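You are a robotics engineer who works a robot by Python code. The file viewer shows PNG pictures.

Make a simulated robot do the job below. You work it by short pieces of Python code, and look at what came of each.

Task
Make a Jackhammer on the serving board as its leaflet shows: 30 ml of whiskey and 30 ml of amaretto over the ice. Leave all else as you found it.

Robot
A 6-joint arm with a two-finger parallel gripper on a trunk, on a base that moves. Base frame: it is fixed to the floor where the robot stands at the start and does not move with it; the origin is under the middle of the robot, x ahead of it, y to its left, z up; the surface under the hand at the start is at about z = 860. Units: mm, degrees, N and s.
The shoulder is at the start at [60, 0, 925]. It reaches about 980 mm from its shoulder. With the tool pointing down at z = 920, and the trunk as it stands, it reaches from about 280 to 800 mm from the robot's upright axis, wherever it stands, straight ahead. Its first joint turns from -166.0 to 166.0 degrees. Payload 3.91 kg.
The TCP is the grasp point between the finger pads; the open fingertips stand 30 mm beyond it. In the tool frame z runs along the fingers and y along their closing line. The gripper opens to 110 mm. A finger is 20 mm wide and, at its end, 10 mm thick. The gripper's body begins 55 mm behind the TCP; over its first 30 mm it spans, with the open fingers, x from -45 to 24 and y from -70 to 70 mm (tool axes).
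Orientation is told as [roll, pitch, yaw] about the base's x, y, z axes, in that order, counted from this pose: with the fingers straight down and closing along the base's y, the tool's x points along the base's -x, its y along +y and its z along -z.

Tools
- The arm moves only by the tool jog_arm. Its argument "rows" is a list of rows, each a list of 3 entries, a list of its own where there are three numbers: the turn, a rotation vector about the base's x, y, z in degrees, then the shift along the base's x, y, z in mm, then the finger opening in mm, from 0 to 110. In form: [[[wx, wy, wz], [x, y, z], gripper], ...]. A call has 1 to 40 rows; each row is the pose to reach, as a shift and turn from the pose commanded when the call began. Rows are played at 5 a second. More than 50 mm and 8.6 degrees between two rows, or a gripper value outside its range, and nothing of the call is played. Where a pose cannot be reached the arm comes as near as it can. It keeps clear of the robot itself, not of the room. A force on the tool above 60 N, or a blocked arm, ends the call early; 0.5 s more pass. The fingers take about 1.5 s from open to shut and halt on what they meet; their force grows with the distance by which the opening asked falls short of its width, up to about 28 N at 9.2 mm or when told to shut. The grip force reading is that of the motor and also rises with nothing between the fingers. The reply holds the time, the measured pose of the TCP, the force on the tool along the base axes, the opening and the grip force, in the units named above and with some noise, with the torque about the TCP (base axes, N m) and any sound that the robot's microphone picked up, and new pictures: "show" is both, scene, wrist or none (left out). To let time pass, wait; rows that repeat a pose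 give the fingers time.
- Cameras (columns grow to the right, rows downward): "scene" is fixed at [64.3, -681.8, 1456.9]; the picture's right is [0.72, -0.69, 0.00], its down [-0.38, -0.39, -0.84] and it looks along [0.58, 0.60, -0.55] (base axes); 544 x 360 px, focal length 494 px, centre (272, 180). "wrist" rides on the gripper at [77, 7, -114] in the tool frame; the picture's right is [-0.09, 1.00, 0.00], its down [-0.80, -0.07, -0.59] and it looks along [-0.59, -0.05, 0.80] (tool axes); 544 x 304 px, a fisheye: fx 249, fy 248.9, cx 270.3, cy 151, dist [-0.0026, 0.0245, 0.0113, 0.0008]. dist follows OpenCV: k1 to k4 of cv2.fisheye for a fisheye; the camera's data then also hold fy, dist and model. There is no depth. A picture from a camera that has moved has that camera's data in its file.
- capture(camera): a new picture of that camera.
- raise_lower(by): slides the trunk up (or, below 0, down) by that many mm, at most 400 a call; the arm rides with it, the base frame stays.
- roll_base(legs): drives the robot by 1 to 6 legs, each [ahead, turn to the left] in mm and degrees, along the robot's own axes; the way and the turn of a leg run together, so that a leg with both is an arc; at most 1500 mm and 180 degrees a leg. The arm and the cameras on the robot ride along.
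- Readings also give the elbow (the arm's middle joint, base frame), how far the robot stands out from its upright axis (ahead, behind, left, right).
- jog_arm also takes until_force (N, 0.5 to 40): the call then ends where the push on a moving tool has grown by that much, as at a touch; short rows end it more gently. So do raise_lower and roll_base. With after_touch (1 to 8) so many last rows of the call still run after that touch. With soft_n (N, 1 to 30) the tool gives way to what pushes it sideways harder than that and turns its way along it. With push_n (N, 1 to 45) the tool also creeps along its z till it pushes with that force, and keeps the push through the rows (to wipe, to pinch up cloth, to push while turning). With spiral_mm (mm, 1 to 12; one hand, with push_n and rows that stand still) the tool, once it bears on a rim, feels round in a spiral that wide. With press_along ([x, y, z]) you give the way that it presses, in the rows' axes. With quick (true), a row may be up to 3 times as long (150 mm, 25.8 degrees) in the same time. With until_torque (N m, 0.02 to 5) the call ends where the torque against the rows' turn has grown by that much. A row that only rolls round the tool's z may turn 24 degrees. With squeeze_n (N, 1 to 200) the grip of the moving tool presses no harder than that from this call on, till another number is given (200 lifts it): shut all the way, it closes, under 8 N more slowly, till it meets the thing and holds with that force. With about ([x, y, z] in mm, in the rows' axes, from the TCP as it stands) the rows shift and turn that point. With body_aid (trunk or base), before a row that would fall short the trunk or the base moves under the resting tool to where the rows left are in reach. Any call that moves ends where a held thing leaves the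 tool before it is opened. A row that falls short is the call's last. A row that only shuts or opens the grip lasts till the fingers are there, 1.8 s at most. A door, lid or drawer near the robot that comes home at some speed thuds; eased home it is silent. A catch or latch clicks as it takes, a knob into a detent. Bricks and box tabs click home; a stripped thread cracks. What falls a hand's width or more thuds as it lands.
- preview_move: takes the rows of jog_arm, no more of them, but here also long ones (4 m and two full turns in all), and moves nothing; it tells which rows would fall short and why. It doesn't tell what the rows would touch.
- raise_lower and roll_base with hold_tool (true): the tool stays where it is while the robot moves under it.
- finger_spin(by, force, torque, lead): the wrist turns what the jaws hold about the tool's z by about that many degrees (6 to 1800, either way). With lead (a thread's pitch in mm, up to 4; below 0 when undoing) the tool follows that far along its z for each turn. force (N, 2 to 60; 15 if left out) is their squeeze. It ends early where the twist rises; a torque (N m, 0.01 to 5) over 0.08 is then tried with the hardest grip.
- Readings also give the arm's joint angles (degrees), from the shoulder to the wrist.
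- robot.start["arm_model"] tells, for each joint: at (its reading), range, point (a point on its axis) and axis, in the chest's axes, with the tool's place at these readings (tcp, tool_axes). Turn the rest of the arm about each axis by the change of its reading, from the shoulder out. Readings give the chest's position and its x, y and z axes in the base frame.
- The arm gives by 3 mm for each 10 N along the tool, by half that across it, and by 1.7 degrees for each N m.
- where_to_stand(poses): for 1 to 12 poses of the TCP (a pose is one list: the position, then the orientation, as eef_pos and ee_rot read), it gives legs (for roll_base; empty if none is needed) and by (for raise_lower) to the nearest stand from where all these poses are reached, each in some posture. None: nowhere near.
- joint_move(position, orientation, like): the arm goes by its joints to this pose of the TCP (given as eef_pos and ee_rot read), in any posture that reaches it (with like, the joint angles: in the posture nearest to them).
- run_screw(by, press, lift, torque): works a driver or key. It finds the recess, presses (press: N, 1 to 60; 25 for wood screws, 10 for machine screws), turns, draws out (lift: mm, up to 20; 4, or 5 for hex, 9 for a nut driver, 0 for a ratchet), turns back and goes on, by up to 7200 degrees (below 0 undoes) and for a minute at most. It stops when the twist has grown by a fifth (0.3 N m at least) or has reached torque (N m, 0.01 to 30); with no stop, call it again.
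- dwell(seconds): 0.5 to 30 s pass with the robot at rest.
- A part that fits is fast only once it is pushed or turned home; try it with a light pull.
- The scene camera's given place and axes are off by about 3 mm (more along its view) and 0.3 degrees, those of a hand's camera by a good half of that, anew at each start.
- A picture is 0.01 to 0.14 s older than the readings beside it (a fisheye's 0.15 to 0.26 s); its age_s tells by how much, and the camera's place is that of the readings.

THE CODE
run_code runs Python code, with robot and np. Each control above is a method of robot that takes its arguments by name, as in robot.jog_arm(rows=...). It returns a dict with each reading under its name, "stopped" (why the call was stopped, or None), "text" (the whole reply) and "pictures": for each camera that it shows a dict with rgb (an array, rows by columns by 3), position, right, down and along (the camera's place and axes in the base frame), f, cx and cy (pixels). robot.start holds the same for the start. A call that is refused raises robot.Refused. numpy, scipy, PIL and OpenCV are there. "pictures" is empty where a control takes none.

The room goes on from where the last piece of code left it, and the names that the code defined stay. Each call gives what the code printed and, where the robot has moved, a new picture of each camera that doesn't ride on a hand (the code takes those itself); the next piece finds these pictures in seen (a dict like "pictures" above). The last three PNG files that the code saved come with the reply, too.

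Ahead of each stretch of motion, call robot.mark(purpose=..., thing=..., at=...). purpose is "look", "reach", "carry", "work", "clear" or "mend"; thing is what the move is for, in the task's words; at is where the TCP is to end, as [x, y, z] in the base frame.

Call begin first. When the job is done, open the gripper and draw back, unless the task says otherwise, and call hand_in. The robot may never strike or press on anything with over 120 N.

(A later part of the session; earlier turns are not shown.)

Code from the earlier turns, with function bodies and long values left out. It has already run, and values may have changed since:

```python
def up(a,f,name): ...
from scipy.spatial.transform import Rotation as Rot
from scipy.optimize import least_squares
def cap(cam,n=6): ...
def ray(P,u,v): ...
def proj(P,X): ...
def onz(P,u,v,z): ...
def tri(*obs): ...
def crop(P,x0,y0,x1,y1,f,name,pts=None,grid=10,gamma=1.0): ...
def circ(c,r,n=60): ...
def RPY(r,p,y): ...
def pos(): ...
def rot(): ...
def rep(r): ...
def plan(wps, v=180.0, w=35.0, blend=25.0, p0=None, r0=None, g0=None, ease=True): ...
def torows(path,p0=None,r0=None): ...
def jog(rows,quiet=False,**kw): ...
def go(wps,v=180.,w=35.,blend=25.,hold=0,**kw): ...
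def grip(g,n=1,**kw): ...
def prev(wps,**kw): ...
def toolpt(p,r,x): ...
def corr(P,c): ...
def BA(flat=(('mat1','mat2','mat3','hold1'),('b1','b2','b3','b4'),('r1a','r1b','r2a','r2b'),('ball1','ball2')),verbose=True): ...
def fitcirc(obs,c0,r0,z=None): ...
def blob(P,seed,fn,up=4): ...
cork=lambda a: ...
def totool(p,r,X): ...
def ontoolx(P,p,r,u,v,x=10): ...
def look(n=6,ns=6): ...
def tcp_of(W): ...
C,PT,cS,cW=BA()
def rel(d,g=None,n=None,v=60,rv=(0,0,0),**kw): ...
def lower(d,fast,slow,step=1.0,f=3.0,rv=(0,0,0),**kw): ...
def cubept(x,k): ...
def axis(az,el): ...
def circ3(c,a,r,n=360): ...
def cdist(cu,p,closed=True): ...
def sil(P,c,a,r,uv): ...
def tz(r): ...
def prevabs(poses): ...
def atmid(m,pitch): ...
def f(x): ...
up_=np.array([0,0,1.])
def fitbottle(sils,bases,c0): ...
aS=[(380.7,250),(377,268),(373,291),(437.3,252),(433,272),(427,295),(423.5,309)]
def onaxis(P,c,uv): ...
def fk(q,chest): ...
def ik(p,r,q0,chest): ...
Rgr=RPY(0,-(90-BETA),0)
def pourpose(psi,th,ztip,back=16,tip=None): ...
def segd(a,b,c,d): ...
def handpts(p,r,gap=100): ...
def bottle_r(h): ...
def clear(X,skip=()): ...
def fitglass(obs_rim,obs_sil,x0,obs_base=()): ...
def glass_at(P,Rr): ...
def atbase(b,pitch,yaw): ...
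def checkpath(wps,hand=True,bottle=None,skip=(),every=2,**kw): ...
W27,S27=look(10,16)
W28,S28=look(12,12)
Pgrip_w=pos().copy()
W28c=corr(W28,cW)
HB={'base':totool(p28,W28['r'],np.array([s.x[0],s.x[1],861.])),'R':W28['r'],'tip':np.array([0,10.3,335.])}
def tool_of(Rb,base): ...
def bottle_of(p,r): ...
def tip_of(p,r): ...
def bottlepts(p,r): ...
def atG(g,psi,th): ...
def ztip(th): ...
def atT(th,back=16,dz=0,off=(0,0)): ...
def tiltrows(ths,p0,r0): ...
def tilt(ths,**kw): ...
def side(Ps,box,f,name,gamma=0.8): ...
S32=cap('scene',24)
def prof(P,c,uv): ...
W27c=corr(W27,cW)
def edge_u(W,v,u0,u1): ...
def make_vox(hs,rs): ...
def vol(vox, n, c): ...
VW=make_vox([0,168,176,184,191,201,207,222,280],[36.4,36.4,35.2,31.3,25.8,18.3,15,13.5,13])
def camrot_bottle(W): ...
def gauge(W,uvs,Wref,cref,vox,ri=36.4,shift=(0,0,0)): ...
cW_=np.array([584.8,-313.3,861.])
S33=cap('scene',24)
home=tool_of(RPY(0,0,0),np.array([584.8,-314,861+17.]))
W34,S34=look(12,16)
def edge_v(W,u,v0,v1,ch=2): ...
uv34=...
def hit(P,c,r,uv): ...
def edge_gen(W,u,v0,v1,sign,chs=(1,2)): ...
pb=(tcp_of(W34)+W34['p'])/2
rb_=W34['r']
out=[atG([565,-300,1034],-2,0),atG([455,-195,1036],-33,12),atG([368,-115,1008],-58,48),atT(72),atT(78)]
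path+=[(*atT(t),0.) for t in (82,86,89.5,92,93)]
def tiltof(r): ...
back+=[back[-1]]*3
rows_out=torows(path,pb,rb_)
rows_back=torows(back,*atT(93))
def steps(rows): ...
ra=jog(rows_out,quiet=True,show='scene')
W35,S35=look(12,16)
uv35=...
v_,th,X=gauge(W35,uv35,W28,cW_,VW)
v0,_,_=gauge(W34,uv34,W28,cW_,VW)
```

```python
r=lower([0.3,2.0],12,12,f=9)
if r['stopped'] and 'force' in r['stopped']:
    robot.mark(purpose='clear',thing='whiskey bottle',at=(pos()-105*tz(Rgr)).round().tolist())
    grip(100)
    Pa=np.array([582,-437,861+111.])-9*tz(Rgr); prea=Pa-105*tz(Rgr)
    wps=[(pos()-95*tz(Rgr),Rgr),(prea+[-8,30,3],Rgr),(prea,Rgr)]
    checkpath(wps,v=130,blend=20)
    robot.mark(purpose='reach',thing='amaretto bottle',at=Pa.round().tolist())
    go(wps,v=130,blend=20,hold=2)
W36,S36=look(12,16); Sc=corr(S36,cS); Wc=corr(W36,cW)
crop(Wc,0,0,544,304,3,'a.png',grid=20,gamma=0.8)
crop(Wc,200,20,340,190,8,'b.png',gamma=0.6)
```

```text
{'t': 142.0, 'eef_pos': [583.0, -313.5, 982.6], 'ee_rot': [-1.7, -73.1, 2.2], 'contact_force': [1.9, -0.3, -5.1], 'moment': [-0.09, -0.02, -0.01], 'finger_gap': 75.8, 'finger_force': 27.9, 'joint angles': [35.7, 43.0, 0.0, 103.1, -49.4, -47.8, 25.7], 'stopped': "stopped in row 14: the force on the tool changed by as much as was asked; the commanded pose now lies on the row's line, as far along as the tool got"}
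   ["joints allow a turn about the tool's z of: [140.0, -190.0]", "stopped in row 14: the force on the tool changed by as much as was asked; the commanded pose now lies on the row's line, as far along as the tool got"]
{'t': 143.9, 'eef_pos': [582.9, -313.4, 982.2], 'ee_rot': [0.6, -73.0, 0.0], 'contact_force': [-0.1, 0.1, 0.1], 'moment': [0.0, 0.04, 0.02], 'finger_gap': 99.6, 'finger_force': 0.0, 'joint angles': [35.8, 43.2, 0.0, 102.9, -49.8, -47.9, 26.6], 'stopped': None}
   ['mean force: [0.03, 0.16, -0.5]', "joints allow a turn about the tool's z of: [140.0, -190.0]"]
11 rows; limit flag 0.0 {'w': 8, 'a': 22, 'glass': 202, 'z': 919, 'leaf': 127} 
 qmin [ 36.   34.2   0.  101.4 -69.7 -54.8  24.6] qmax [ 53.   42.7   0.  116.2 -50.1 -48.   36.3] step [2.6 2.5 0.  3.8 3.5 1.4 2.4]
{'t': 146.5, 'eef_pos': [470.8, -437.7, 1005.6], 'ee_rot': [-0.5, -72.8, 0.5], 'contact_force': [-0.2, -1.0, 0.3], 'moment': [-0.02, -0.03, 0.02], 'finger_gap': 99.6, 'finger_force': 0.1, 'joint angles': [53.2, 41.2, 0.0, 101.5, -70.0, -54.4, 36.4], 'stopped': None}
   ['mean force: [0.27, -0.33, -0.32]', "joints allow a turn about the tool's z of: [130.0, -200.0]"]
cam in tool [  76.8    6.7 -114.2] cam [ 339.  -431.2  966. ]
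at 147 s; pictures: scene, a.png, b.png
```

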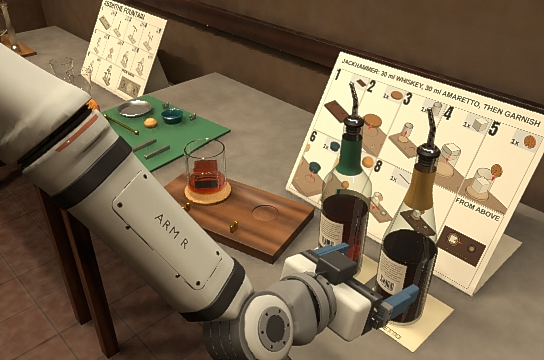

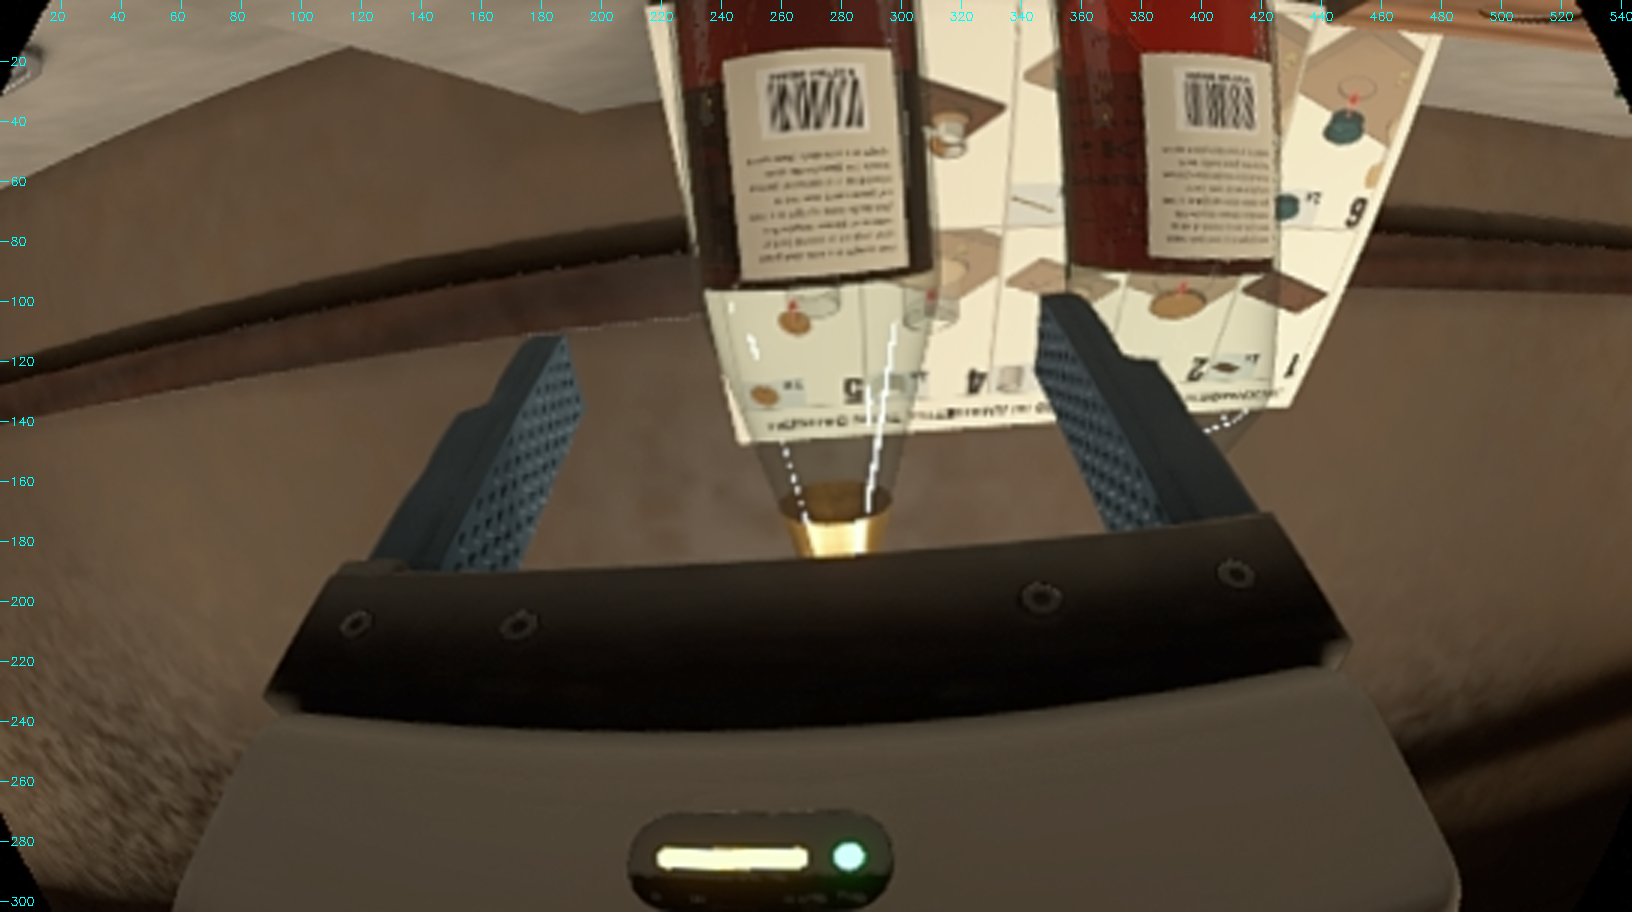

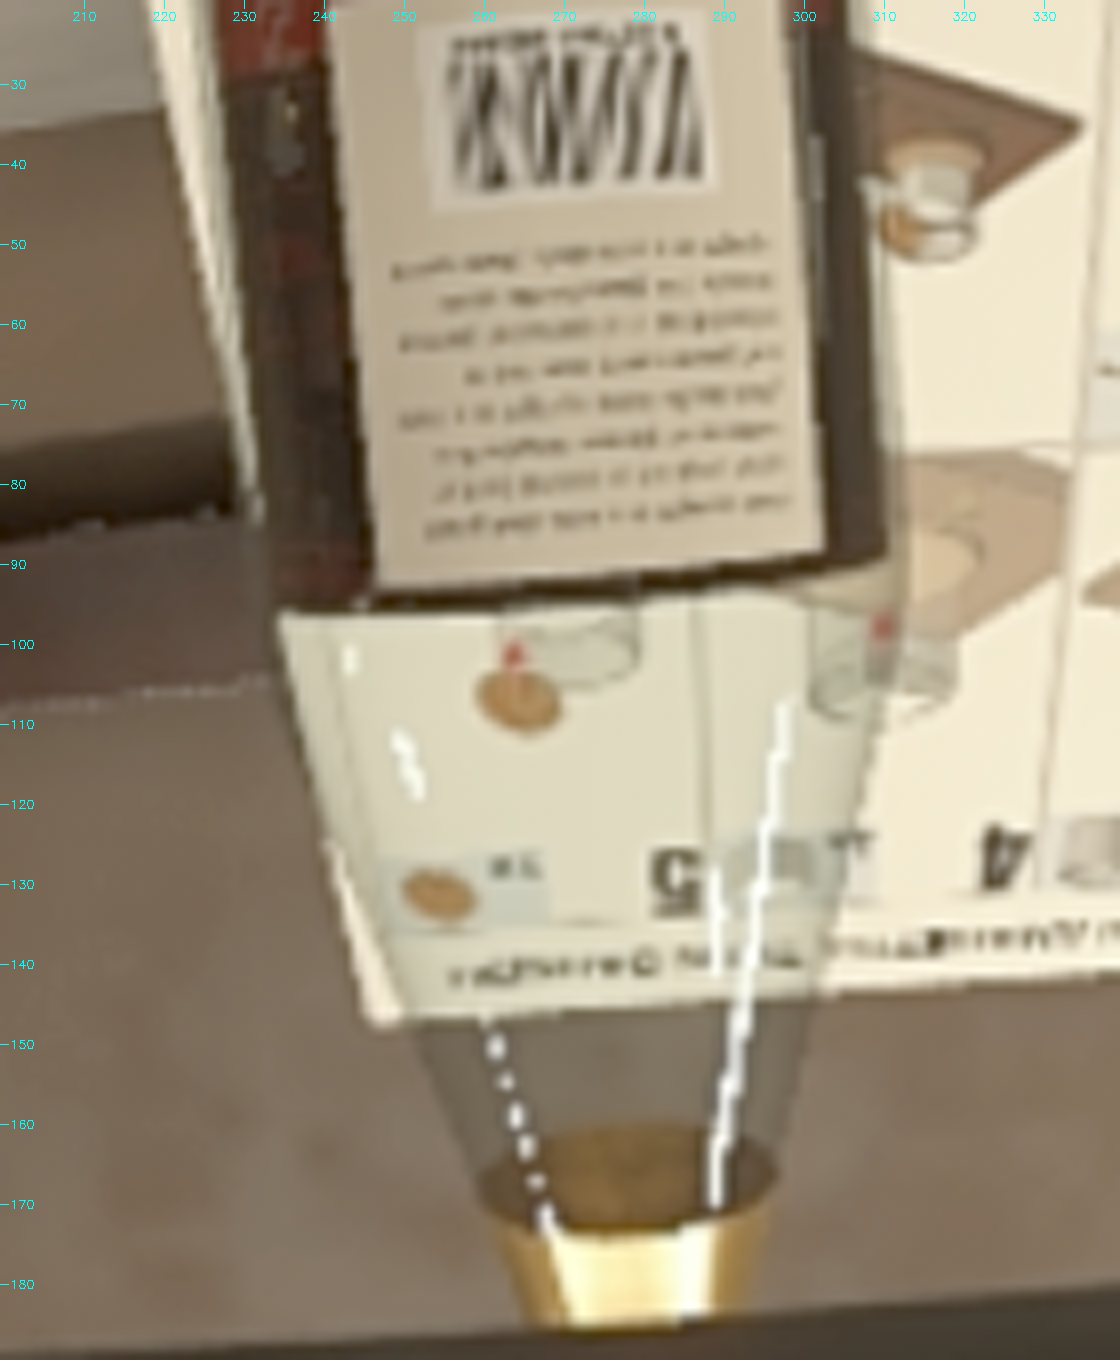

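```python
so=[(310.5,50),(311.7,65),(312.8,80),(224,30),(226.5,50),(228.7,68)]
x,e=fitbottle([(Wc,p) for p in so]+[(Sc,p) for p in aS],[],[582,-437]); print(x,e)
s=least_squares(lambda x:[sil(Wc,np.array([x[0],x[1],900]),up_,39.8,p) for p in so],[582,-437]); print('r 39.8',s.x)
cA=s.x
print([tuple(np.round(prof(Wc,cA,uv),1).tolist()) for uv in [(312.8,80),(313.3,90),(312.7,98),(309.5,110),(306.5,125),(302,145),(297,165),(293,180),(232,96),(235,108),(241,124),(250,146),(259,167),(265,183)]])
print('inner',[round(prof(Wc,cA,uv)[1],1) for uv in [(308,52),(309.3,68),(310.3,85),(226.8,32),(229,50),(231.5,70)]])
out=[]
for u in (250,254,258,284,290,294):
    a=edge_gen(Wc,u,85,95,-1); b=edge_gen(Wc,u,int(a)+1,101,1); out.append((hit(Wc,cA,40,(u,a))[2],hit(Wc,cA,37.2,(u,b))[2]))
print(np.array(out))
print('whiskey level now',[(round(hit(Wc,[586,-313],39.2,(u,edge_gen(Wc,u,80,89,-1)))[2],1),round(hit(Wc,[586,-313],36.4,(u,edge_gen(Wc,u,87,96,1)))[2],1)) for u in (388,392,396,400,405,410)])
```

```text
[ 591.  -434.9   40.6  861. ] 0.48080378532704676
r 39.8 [ 584.  -434.7]
[(119.3, 40.0), (128.9, 40.0), (136.7, 39.0), (148.5, 35.3), (163.6, 31.7), (184.5, 26.3), (206.6, 20.2), (224.1, 15.2), (128.6, 39.0), (140.6, 37.4), (157.3, 33.3), (181.2, 26.9), (205.6, 20.0), (225.2, 15.4)]
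inner [np.float64(37.1), np.float64(37.3), np.float64(37.3), np.float64(37.9), np.float64(37.4), np.float64(36.9)]
[[124.5 127.9]
 [124.6 128. ]
 [124.5 128. ]
 [124.7 128. ]
 [124.4 128. ]
 [124.6 128.2]]
whiskey level now [(np.float64(123.8), np.float64(129.4)), (np.float64(124.0), np.float64(129.3)), (np.float64(123.9), np.float64(129.2)), (np.float64(123.8), np.float64(129.4)), (np.float64(123.8), np.float64(129.5)), (np.float64(123.9), np.float64(129.3))]
at 147 s; pictures: none, as the robot has not moved
```

```python
Pa=np.array([585,-434.9,861+113.])-9*tz(Rgr)
d=Pa-(tcp_of(W36)+pos())/2; print(d)
go([(pos()+d*0.6+[0,d[1]*0.4,0],Rgr,100),(pos()+d,Rgr,95)],v=90,blend=10)
grip(0)
W37,S37=look(12,12); print(tcp_of(W37))
Pgrip_a=pos().copy()
robot.mark(purpose='carry',thing='amaretto bottle',at=[338,-104,990])
rel([0,0,18],v=35,hold=4)
W38,S38=look(12,12)
side([W37,W38],(170,0,350,195),5,'a.png',gamma=0.55)
```

```text
[105.9   2.5 -29.3]
{'t': 148.8, 'eef_pos': [576.8, -435.0, 974.8], 'ee_rot': [-0.2, -73.2, 0.0], 'contact_force': [0.2, -0.3, 0.5], 'moment': [-0.01, 0.03, 0.01], 'finger_gap': 95.7, 'finger_force': 0.2, 'joint angles': [45.1, 51.2, 0.0, 86.3, -65.7, -47.9, 39.9], 'stopped': None}
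   ["joints allow a turn about the tool's z of: [130.0, -210.0]"]
{'t': 150.0, 'eef_pos': [576.8, -434.8, 975.6], 'ee_rot': [-0.6, -73.1, 0.5], 'contact_force': [1.4, 2.6, 1.0], 'moment': [0.03, 0.03, -0.01], 'finger_gap': 76.8, 'finger_force': 28.2, 'joint angles': [45.1, 51.2, 0.0, 86.4, -65.6, -47.9, 39.7], 'stopped': None}
   ['mean force: [-0.15, 1.47, 0.06]', "joints allow a turn about the tool's z of: [130.0, -210.0]"]
cam in tool [  77.6    4.9 -114.6] cam [ 444.6 -429.9  934.6]
[ 575.5 -435.9  975.5]
{'t': 152.6, 'eef_pos': [577.6, -435.7, 994.2], 'ee_rot': [-0.7, -73.1, 0.5], 'contact_force': [0.3, -0.1, -10.0], 'moment': [0.0, 0.01, -0.01], 'finger_gap': 76.8, 'finger_force': 28.2, 'joint angles': [45.2, 49.3, 0.0, 86.6, -67.2, -47.2, 41.9], 'stopped': None}
   ['mean force: [0.14, 0.25, -10.67]', "joints allow a turn about the tool's z of: [130.0, -210.0]"]
cam in tool [  77.6    6.3 -114.4] cam [ 445.6 -429.2  953.2]
at 153 s; pictures: scene, a.png
```

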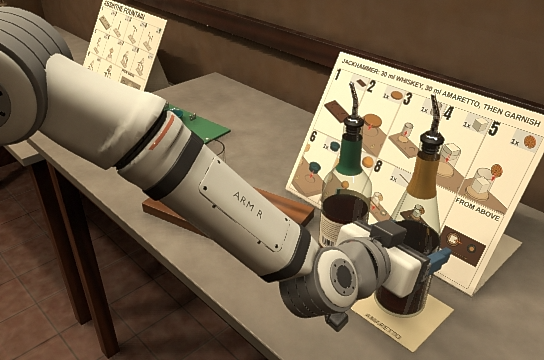

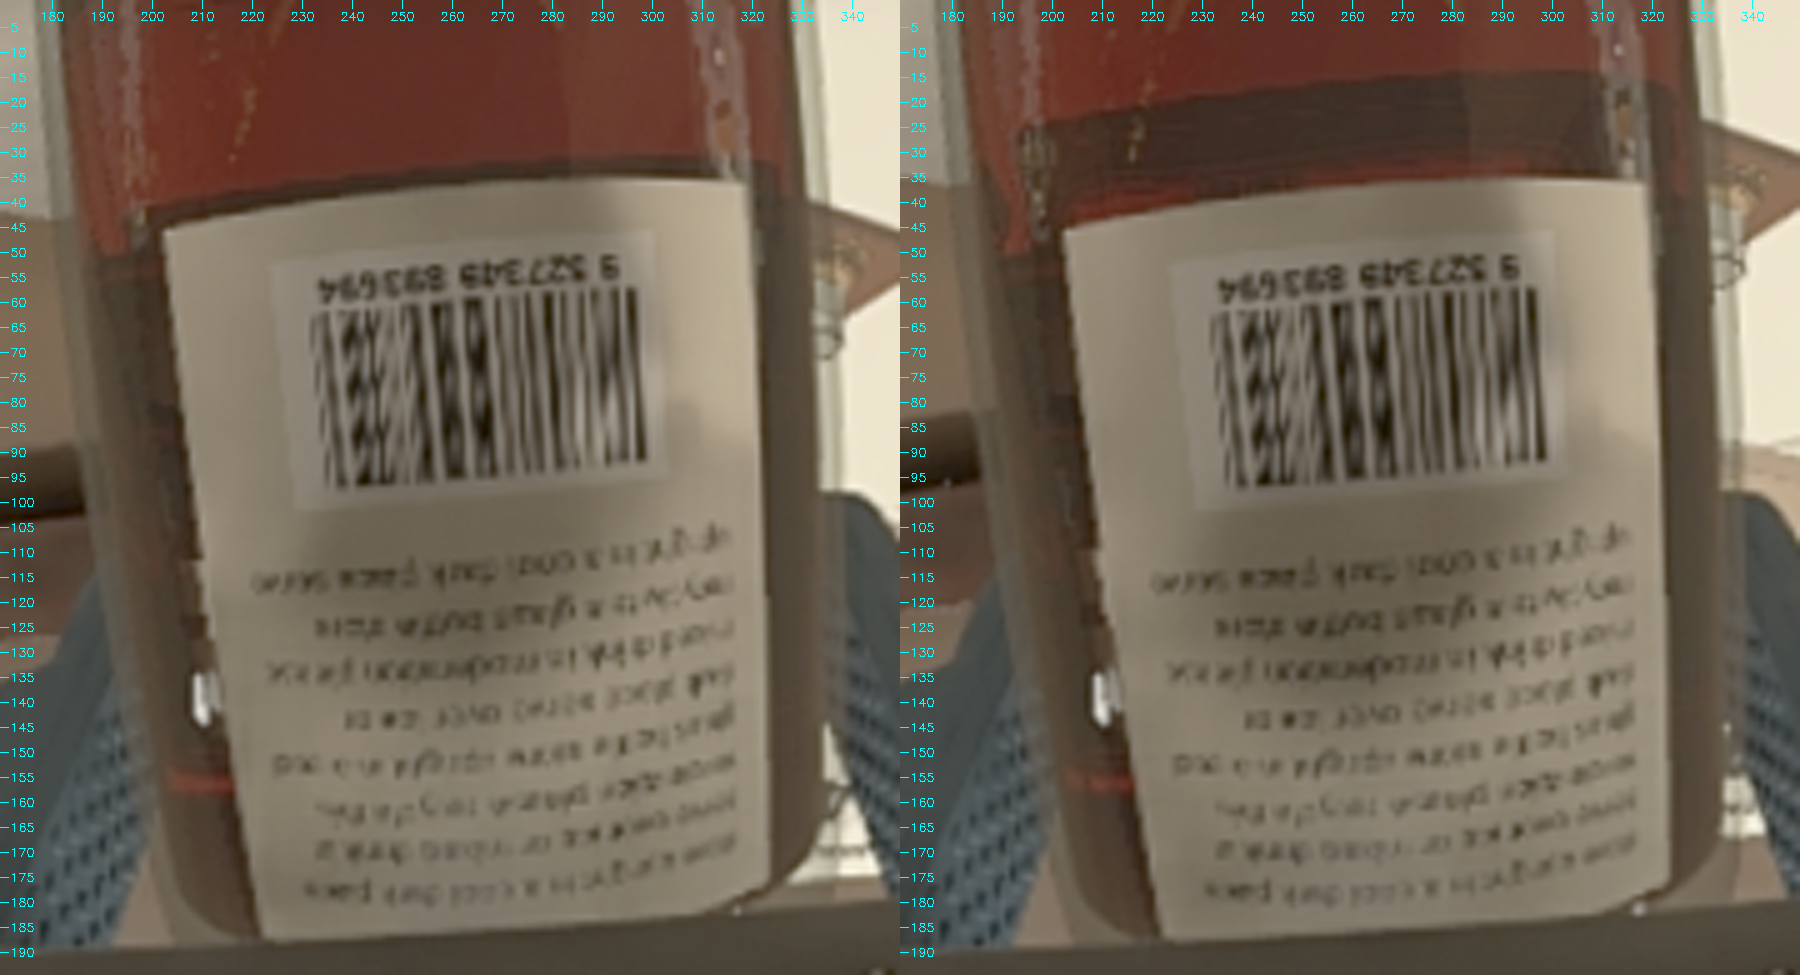

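```python
W37c=corr(W37,cW)
so=[(176.7,10),(179,35),(330.8+1.7,10),(334.5,30),(336.7,60),(338,85)]
s=least_squares(lambda x:[sil(W37c,np.array([x[0],x[1],900]),up_,39.8,p) for p in so],[585,-435]); print(s.x,s.fun)
cA_=np.array([s.x[0],s.x[1],861.])
print('inner',[round(prof(W37c,cA_,uv)[1],1) for uv in [(181.3,10),(184,35),(328,10),(330.3,35),(332,60),(333.3,85)]])
p37=(tcp_of(W37)+W37['p'])/2
HBw=HB; HB={'base':totool(p37,W37['r'],cA_),'R':W37['r'],'tip':np.array([0,10.2,336.5])}; print(HB['base'])
outA=[atG([560,-432,1030],0,0),atG([470,-395,1036],-8,0),atG([425,-230,1036],-33,14),atG([368,-115,1008],-58,48),atT(70),atT(77)]
qs=checkpath(outA,bottle=bottlepts,skip=('a',),v=125,w=28,blend=30)
for pp,rr,g in plan(outA,v=125,w=28,blend=30)[::2]:
    X=bottlepts(pp,rr); print(pp,tip_of(pp,rr),round(X[X[:,0]>375][:,2].min()),clear(X)['w'],clear(handpts(pp,rr,77))['w'])
```

```text
[ 579.7 -436.1] [ 0.1 -0.1 -0.5 -0.1  0.2  0.4]
inner [np.float64(37.6), np.float64(37.3), np.float64(37.3), np.float64(37.5), np.float64(37.5), np.float64(37.6)]
[108.6  -0.4  36.7]
28 rows; limit flag 0.0 {'w': 18, 'glass': 96, 'z': 901, 'leaf': 138, 'b_w': 39, 'b_glass': 23, 'b_z': 881, 'b_leaf': 76} 
 qmin [-14.5  20.4   0.   86.9 -68.1 -86.7 -82.9] qmax [ 48.   48.9   0.  141.1  93.3 -47.2  42.6] step [ 5.2  3.1  0.   5.7 11.3  3.5  7.9]
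[ 574.4 -435.   999. ] [ 577.9 -425.5 1220.9] 884 42 25
[ 547.4 -427.4 1025.2] [ 551.1 -417.9 1247.1] 911 39 18
[ 503.5 -409.2 1029.1] [ 507.8 -400.  1251. ] 915 44 24
[ 465.5 -385.  1031.5] [ 471.6 -373.3 1253.2] 916 57 45
[ 451.9 -339.3 1031.5] [ 465.4 -314.8 1252. ] 914 55 51
[ 439.2 -292.7 1031.5] [ 461.8 -256.2 1249.5] 913 67 72
[ 426.6 -246.2 1031.5] [ 459.6 -199.  1246.1] 911 93 102
[ 412.6 -210.1 1027.2] [ 467.9 -148.4 1233.4] 906 123 131
[ 397.6 -180.5 1020.3] [ 482.3 -104.9 1211.3] 901 149 159
[ 382.7 -150.9 1013.3] [ 496.   -66.6 1184.7] 932 179 186
[ 367.8 -121.7 1006.1] [ 508.1  -33.8 1154.2] 957 207 214
[ 355.3 -111.8  986.2] [ 519.9  -19.1 1103.1] 958 216 229
[ 343.9 -109.6  961.6] [ 527.5  -13.5 1041.6] 947 223 240
[ 335.3 -111.4  964.9] [ 528.9  -12.4 1010.5] 940 227 249
at 153 s; pictures: none, as the robot has not moved
```

```python
outA=[atG([558,-437,1030],0,0),atG([465,-412,1036],-6,0),atG([422,-230,1038],-33,14),atG([368,-115,1008],-58,48),atT(68),atT(75)]
checkpath(outA,bottle=bottlepts,skip=('a',),v=125,w=28,blend=30)
go(outA,v=125,w=28,blend=30,hold=2)
_=cap('scene',8)
W39,S39=look(12,20); Sc=corr(S39,cS); Wc=corr(W39,cW)
p=(tcp_of(W39)+W39['p'])/2; print(tiltof(W39['r']),tip_of(p,W39['r']),proj(Sc,tip_of(p,W39['r'])))
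crop(Sc,120,110,250,240,9,'a.png',gamma=0.8,pts=[tip_of(p,W39['r'])])
crop(Wc,160,0,360,195,6,'b.png',gamma=0.55)
side([S33,S39],(183,150,233,205),14,'c.png',gamma=0.9)
```

```text
28 rows; limit flag 0.0 {'w': 25, 'glass': 95, 'z': 899, 'leaf': 138, 'b_w': 42, 'b_glass': 25, 'b_z': 877, 'b_leaf': 76} 
 qmin [-14.6  19.8   0.   86.9 -68.5 -86.1 -80.7] qmax [ 50.   48.9   0.  141.4  93.2 -47.2  42.9] step [ 5.5  3.2  0.   5.5 11.3  3.5  7.7]
{'t': 158.7, 'eef_pos': [333.9, -110.8, 962.7], 'ee_rot': [-85.7, -14.6, 10.7], 'contact_force': [-0.9, -0.2, -9.4], 'moment': [0.15, -0.16, 0.03], 'finger_gap': 76.8, 'finger_force': 27.9, 'joint angles': [-14.6, 40.2, 0.0, 135.0, 93.1, -86.1, -80.1], 'stopped': None}
   ['mean force: [-0.4, -0.08, -10.4]', "joints allow a turn about the tool's z of: [250.0, -90.0]"]
cam in tool [  77.     8.3 -113.5] cam [239.5 -12.8 943.5]
74.62042223294561 [ 526.8  -11.5 1011.3] [197.  139.5]
at 159 s; pictures: scene, a.png, b.png, c.png
```

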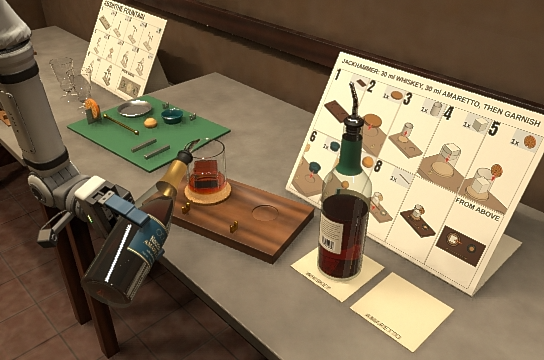

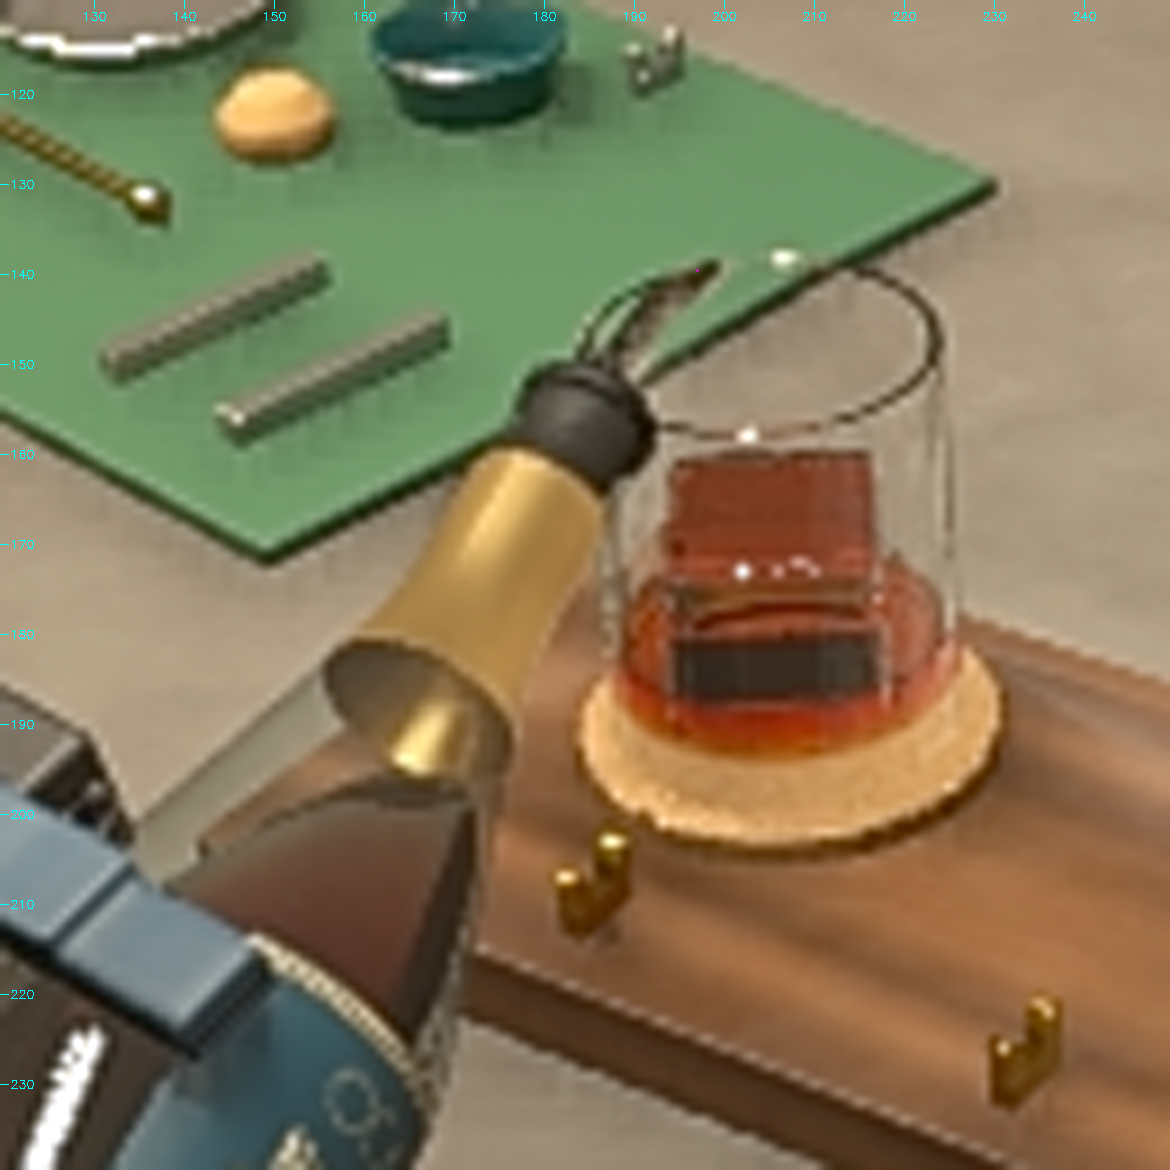

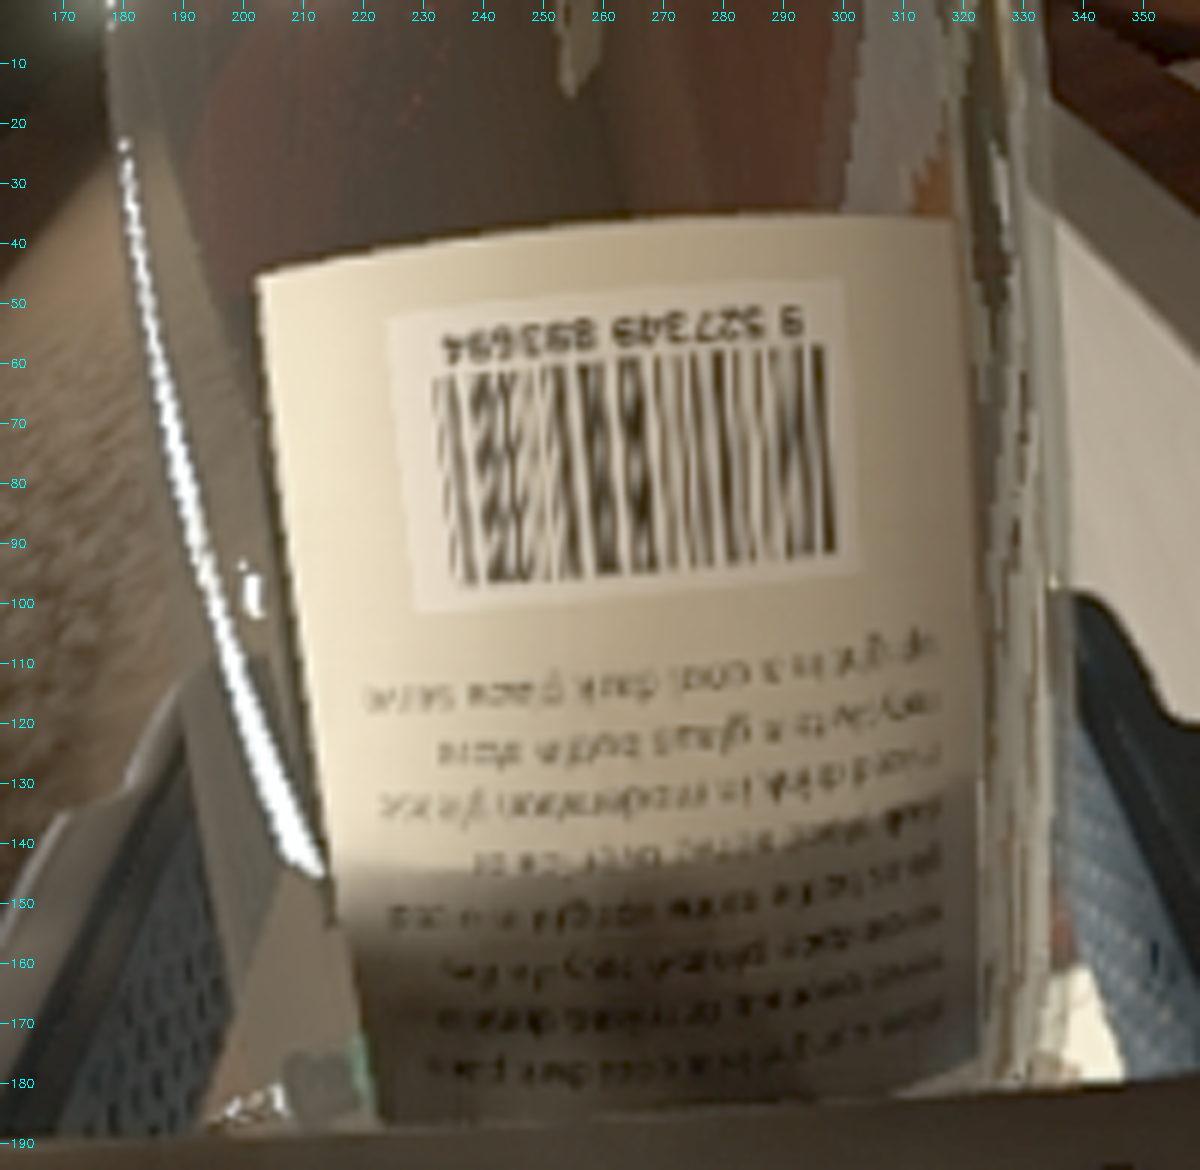

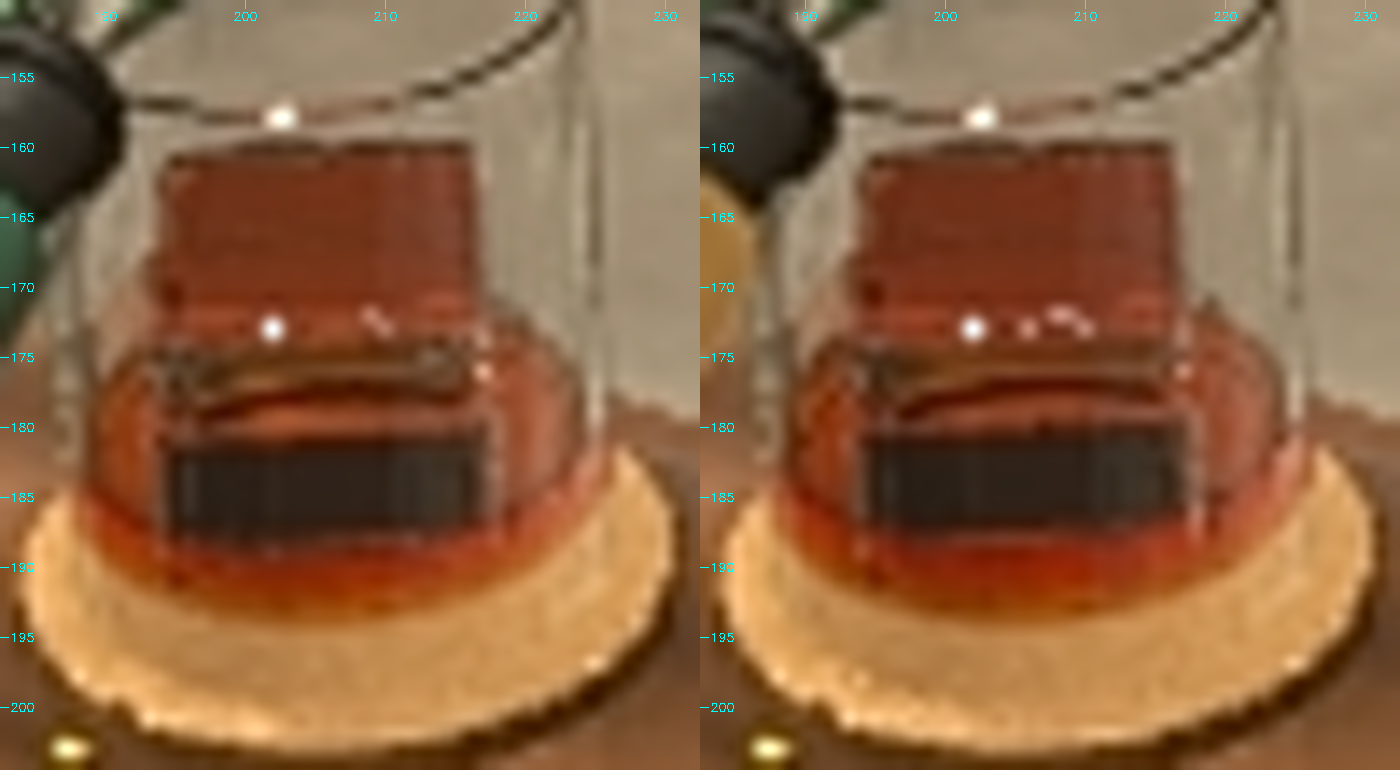

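```python
def darkrect(rgb):
    a=rgb[168:194,200:214,0].astype(float).mean(1); i=int(np.argmin(np.convolve(a,np.ones(5)/5,'same')[3:-3]))+3; lo=a[i-1:i+2].mean()
    t=i
    while t>1 and a[t]<lo+30: t-=1
    top=168+t+(a[t]-(lo+30))/(a[t]-a[t+1]+1e-9)
    b=i
    while b<len(a)-1 and a[b]<lo+30: b+=1
    bot=168+b-(a[b]-(lo+30))/(a[b]-a[b-1]+1e-9)
    return round(top,2),round(bot,2),round(lo)
print([darkrect(S['rgb']) for S in (S32,S33,S39)])
CMD={'p':p,'r':W39['r'],'th':75.}
robot.mark(purpose='work',thing='amaretto',at=atT(93)[0].round().tolist())
FR=[]
try:
    ra=tilt([78,82,86,89.5,92,93],show='scene'); t0=ra['t']; FR.append((0,ra['pictures']['scene']))
    b0=darkrect(S39['rgb'])[1]
    for k in range(3):
        rd=robot.dwell(seconds=1.7); P=robot.capture(camera='scene')['pictures']['scene']; FR.append((rd['t']-t0,P))
        if b0-darkrect(P['rgb'])[1]>3.0: break
finally:
    rb=tilt([88,82,77,75])
print([(round(t,1),darkrect(P['rgb'])) for t,P in FR])
_=cap('scene',12); S40=cap('scene',24); W40=cap('wrist',12); W40['r']=rot(); W40['p']=pos()
print(darkrect(S40['rgb']))
side([P for t,P in FR],(183,138,230,205),8,'a.png',gamma=0.9)
side([S39,S40],(183,150,233,205),14,'b.png',gamma=0.9)
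side([W39,W40],(170,0,230,100),9,'c.png',gamma=0.45)
```

```text
[(np.float64(182.61), np.float64(189.25), 62), (np.float64(180.96), np.float64(187.76), 42), (np.float64(180.45), np.float64(187.22), 41)]
t 161.1 tilt 93.2 tip [530.4 -11.9 997.4] [-0.3, -0.2, -10.4] None []
t 167.9 tilt 74.9 tip [ 529.   -12.2 1009. ] [-0.1, -0.3, -9.8] None []
[(0, (np.float64(179.91), np.float64(186.85), 42)), (1.8, (np.float64(178.58), np.float64(185.48), 45)), (3.6, (np.float64(175.3), np.float64(184.29), 42)), (5.4, (np.float64(174.08), np.float64(183.17), 41))]
(np.float64(173.95), np.float64(182.73), 41)
at 170 s; pictures: scene, a.png, b.png, c.png
```

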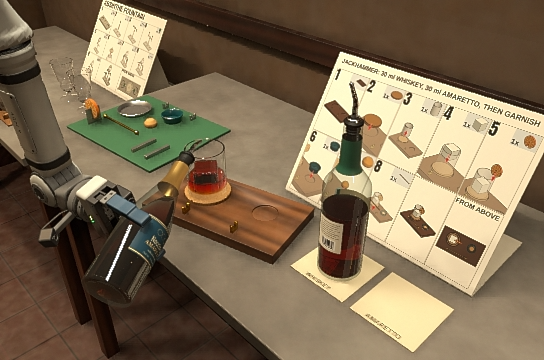

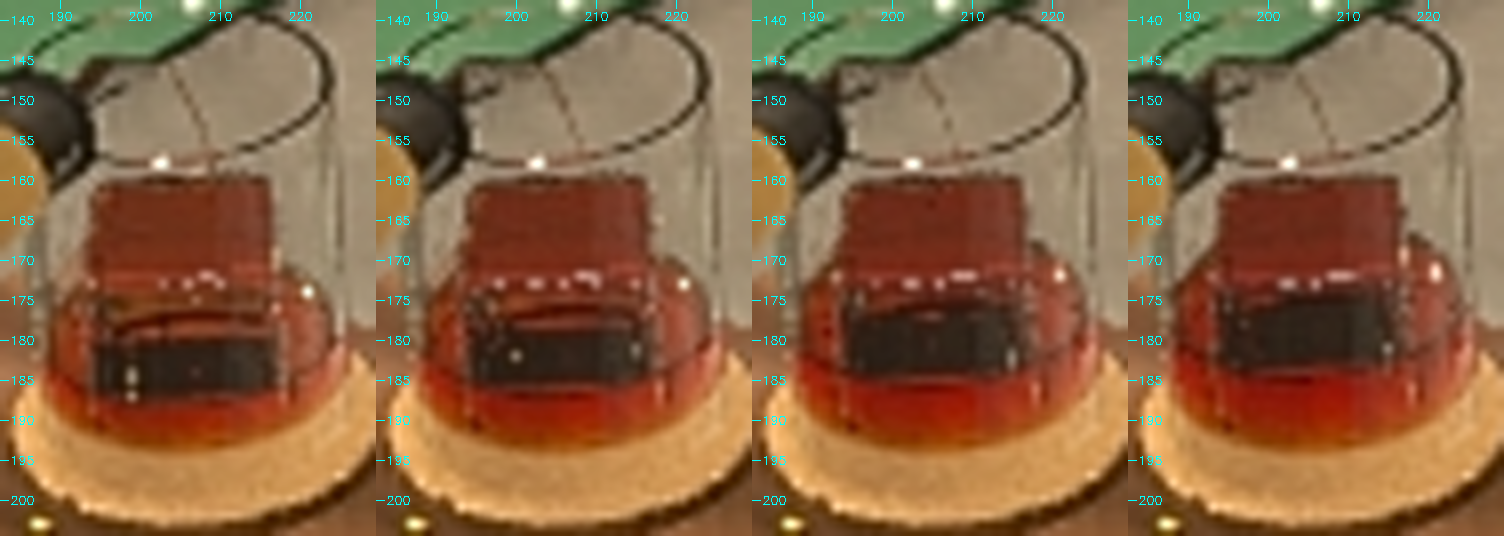

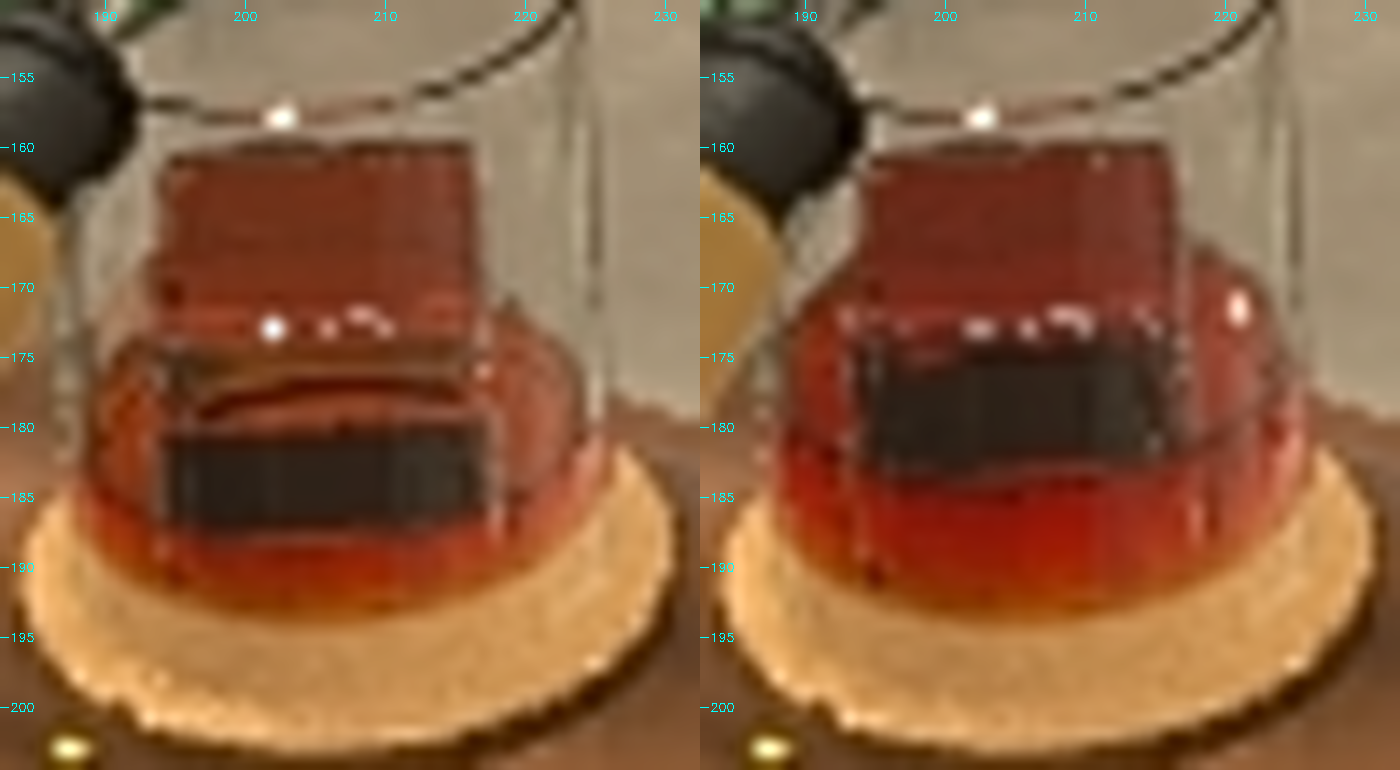

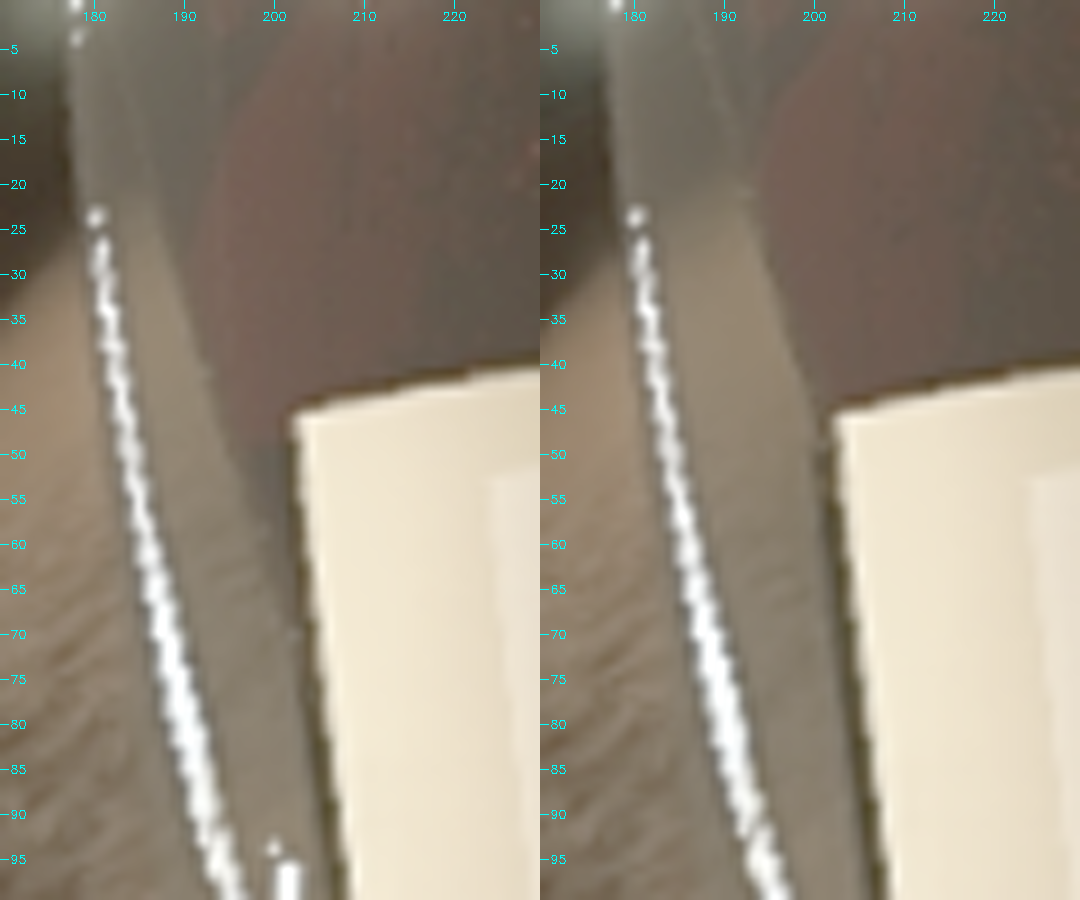

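```python
VA=make_vox([0,131,148,164,184,206,224,280],[37.4,37.4,33,29.2,23.8,17.6,13,12.8])
def edge_u2(W,v,u0,u1):
    seg=W['rgb'][v-1:v+2,u0:u1,:].astype(float)[...,1].mean(0); g=-np.diff(seg); i=int(np.argmax(g[1:-1]))+1; w=np.maximum(g[i-1:i+2],0); return u0+i+0.5+(w[2]-w[0])/w.sum()
res=[]
for W in (W39,W40):
    uvs=[(edge_u2(W,v,185,202),v) for v in range(28,44,2)]; v_,th,X=gauge(W,uvs,W37,cA_,VA,ri=37.4); print(np.round(uvs,1)[:,0],round(th,2),v_,X); res.append(v_)
print('poured',res[0]-res[1],np.mean(res[0]-res[1]))
print('far edge',[ [round(edge_gen(S,u,163,180,-1),2) for u in (218,219,220,221,222)] for S in (S39,S40)])
print('left edge',[ [round(edge_gen(S,u,165,181,-1),2) for u in (190,191,192)] for S in (S39,S40)])
```

```text
[188.4 188.8 189.6 190.2 190.7 191.2 191.8 192.7] 74.65 [559.2 560.  558.8 558.  558.6 558.9 559.3 557.2] [-26.6 -26.3  59.1]
[194.3 194.8 195.5 196.3 196.6 197.3 197.9 198.6] 75.08 [525.8 526.1 525.8 524.4 526.7 526.3 526.1 525.9] [-29.8 -22.6  60. ]
poured [33.4 33.9 32.9 33.6 31.9 32.6 33.1 31.3] 32.8601093825291
far edge [[np.float64(171.47), np.float64(170.75), np.float64(172.07), np.float64(172.89), np.float64(173.28)], [np.float64(166.74), np.float64(166.91), np.float64(172.5), np.float64(172.67), np.float64(168.87)]]
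left edge [[np.float64(175.67), np.float64(174.21), np.float64(173.38)], [np.float64(170.81), np.float64(169.94), np.float64(168.81)]]
at 170 s; pictures: none, as the robot has not moved
```

```python
robot.mark(purpose='carry',thing='amaretto bottle',at=Pgrip_a.round().tolist())
homeA=tool_of(RPY(0,0,0),cA_+[1.5,0.5,18])
backA=[atT(66),atG([368,-115,1008],-58,48),atG([422,-230,1038],-33,14),atG([465,-412,1036],-6,0),atG([558,-437,1030],0,0),homeA]
checkpath(backA,bottle=bottlepts,skip=('a',),v=125,w=28,blend=30)
go(backA,v=125,w=28,blend=30,hold=3)
_=cap('wrist',12)
W41,S41=look(16,16)
side([W38,W41],(190,140,235,192),18,'a.png',gamma=0.45)
side([W38,W41],(305,135,345,187),18,'b.png',gamma=0.45)
side([S38,S41],(375,205,445,260),11,'c.png',gamma=0.7)
```

```text
28 rows; limit flag 0.0 {'w': 25, 'glass': 95, 'z': 898, 'leaf': 132, 'b_w': 41, 'b_glass': 24, 'b_z': 873, 'b_leaf': 70} 
 qmin [-14.7  19.8   0.   86.3 -68.5 -85.7 -79.3] qmax [ 50.   49.7   0.  141.4  93.4 -47.2  42.9] step [ 5.5  3.5  0.   5.5 11.3  3.6  7.7]
{'t': 176.7, 'eef_pos': [579.0, -435.5, 994.6], 'ee_rot': [-1.3, -73.4, 1.4], 'contact_force': [-0.3, -0.1, -10.3], 'moment': [0.03, 0.02, 0.03], 'finger_gap': 76.8, 'finger_force': 28.2, 'joint angles': [45.1, 49.6, 0.0, 86.1, -67.2, -47.3, 41.8], 'stopped': None}
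   ['mean force: [0.03, 0.09, -9.91]', "joints allow a turn about the tool's z of: [130.0, -210.0]"]
cam in tool [  75.7    5.1 -114.3] cam [ 447.8 -431.   954.7]
at 177 s; pictures: scene, a.png, b.png, c.png
```

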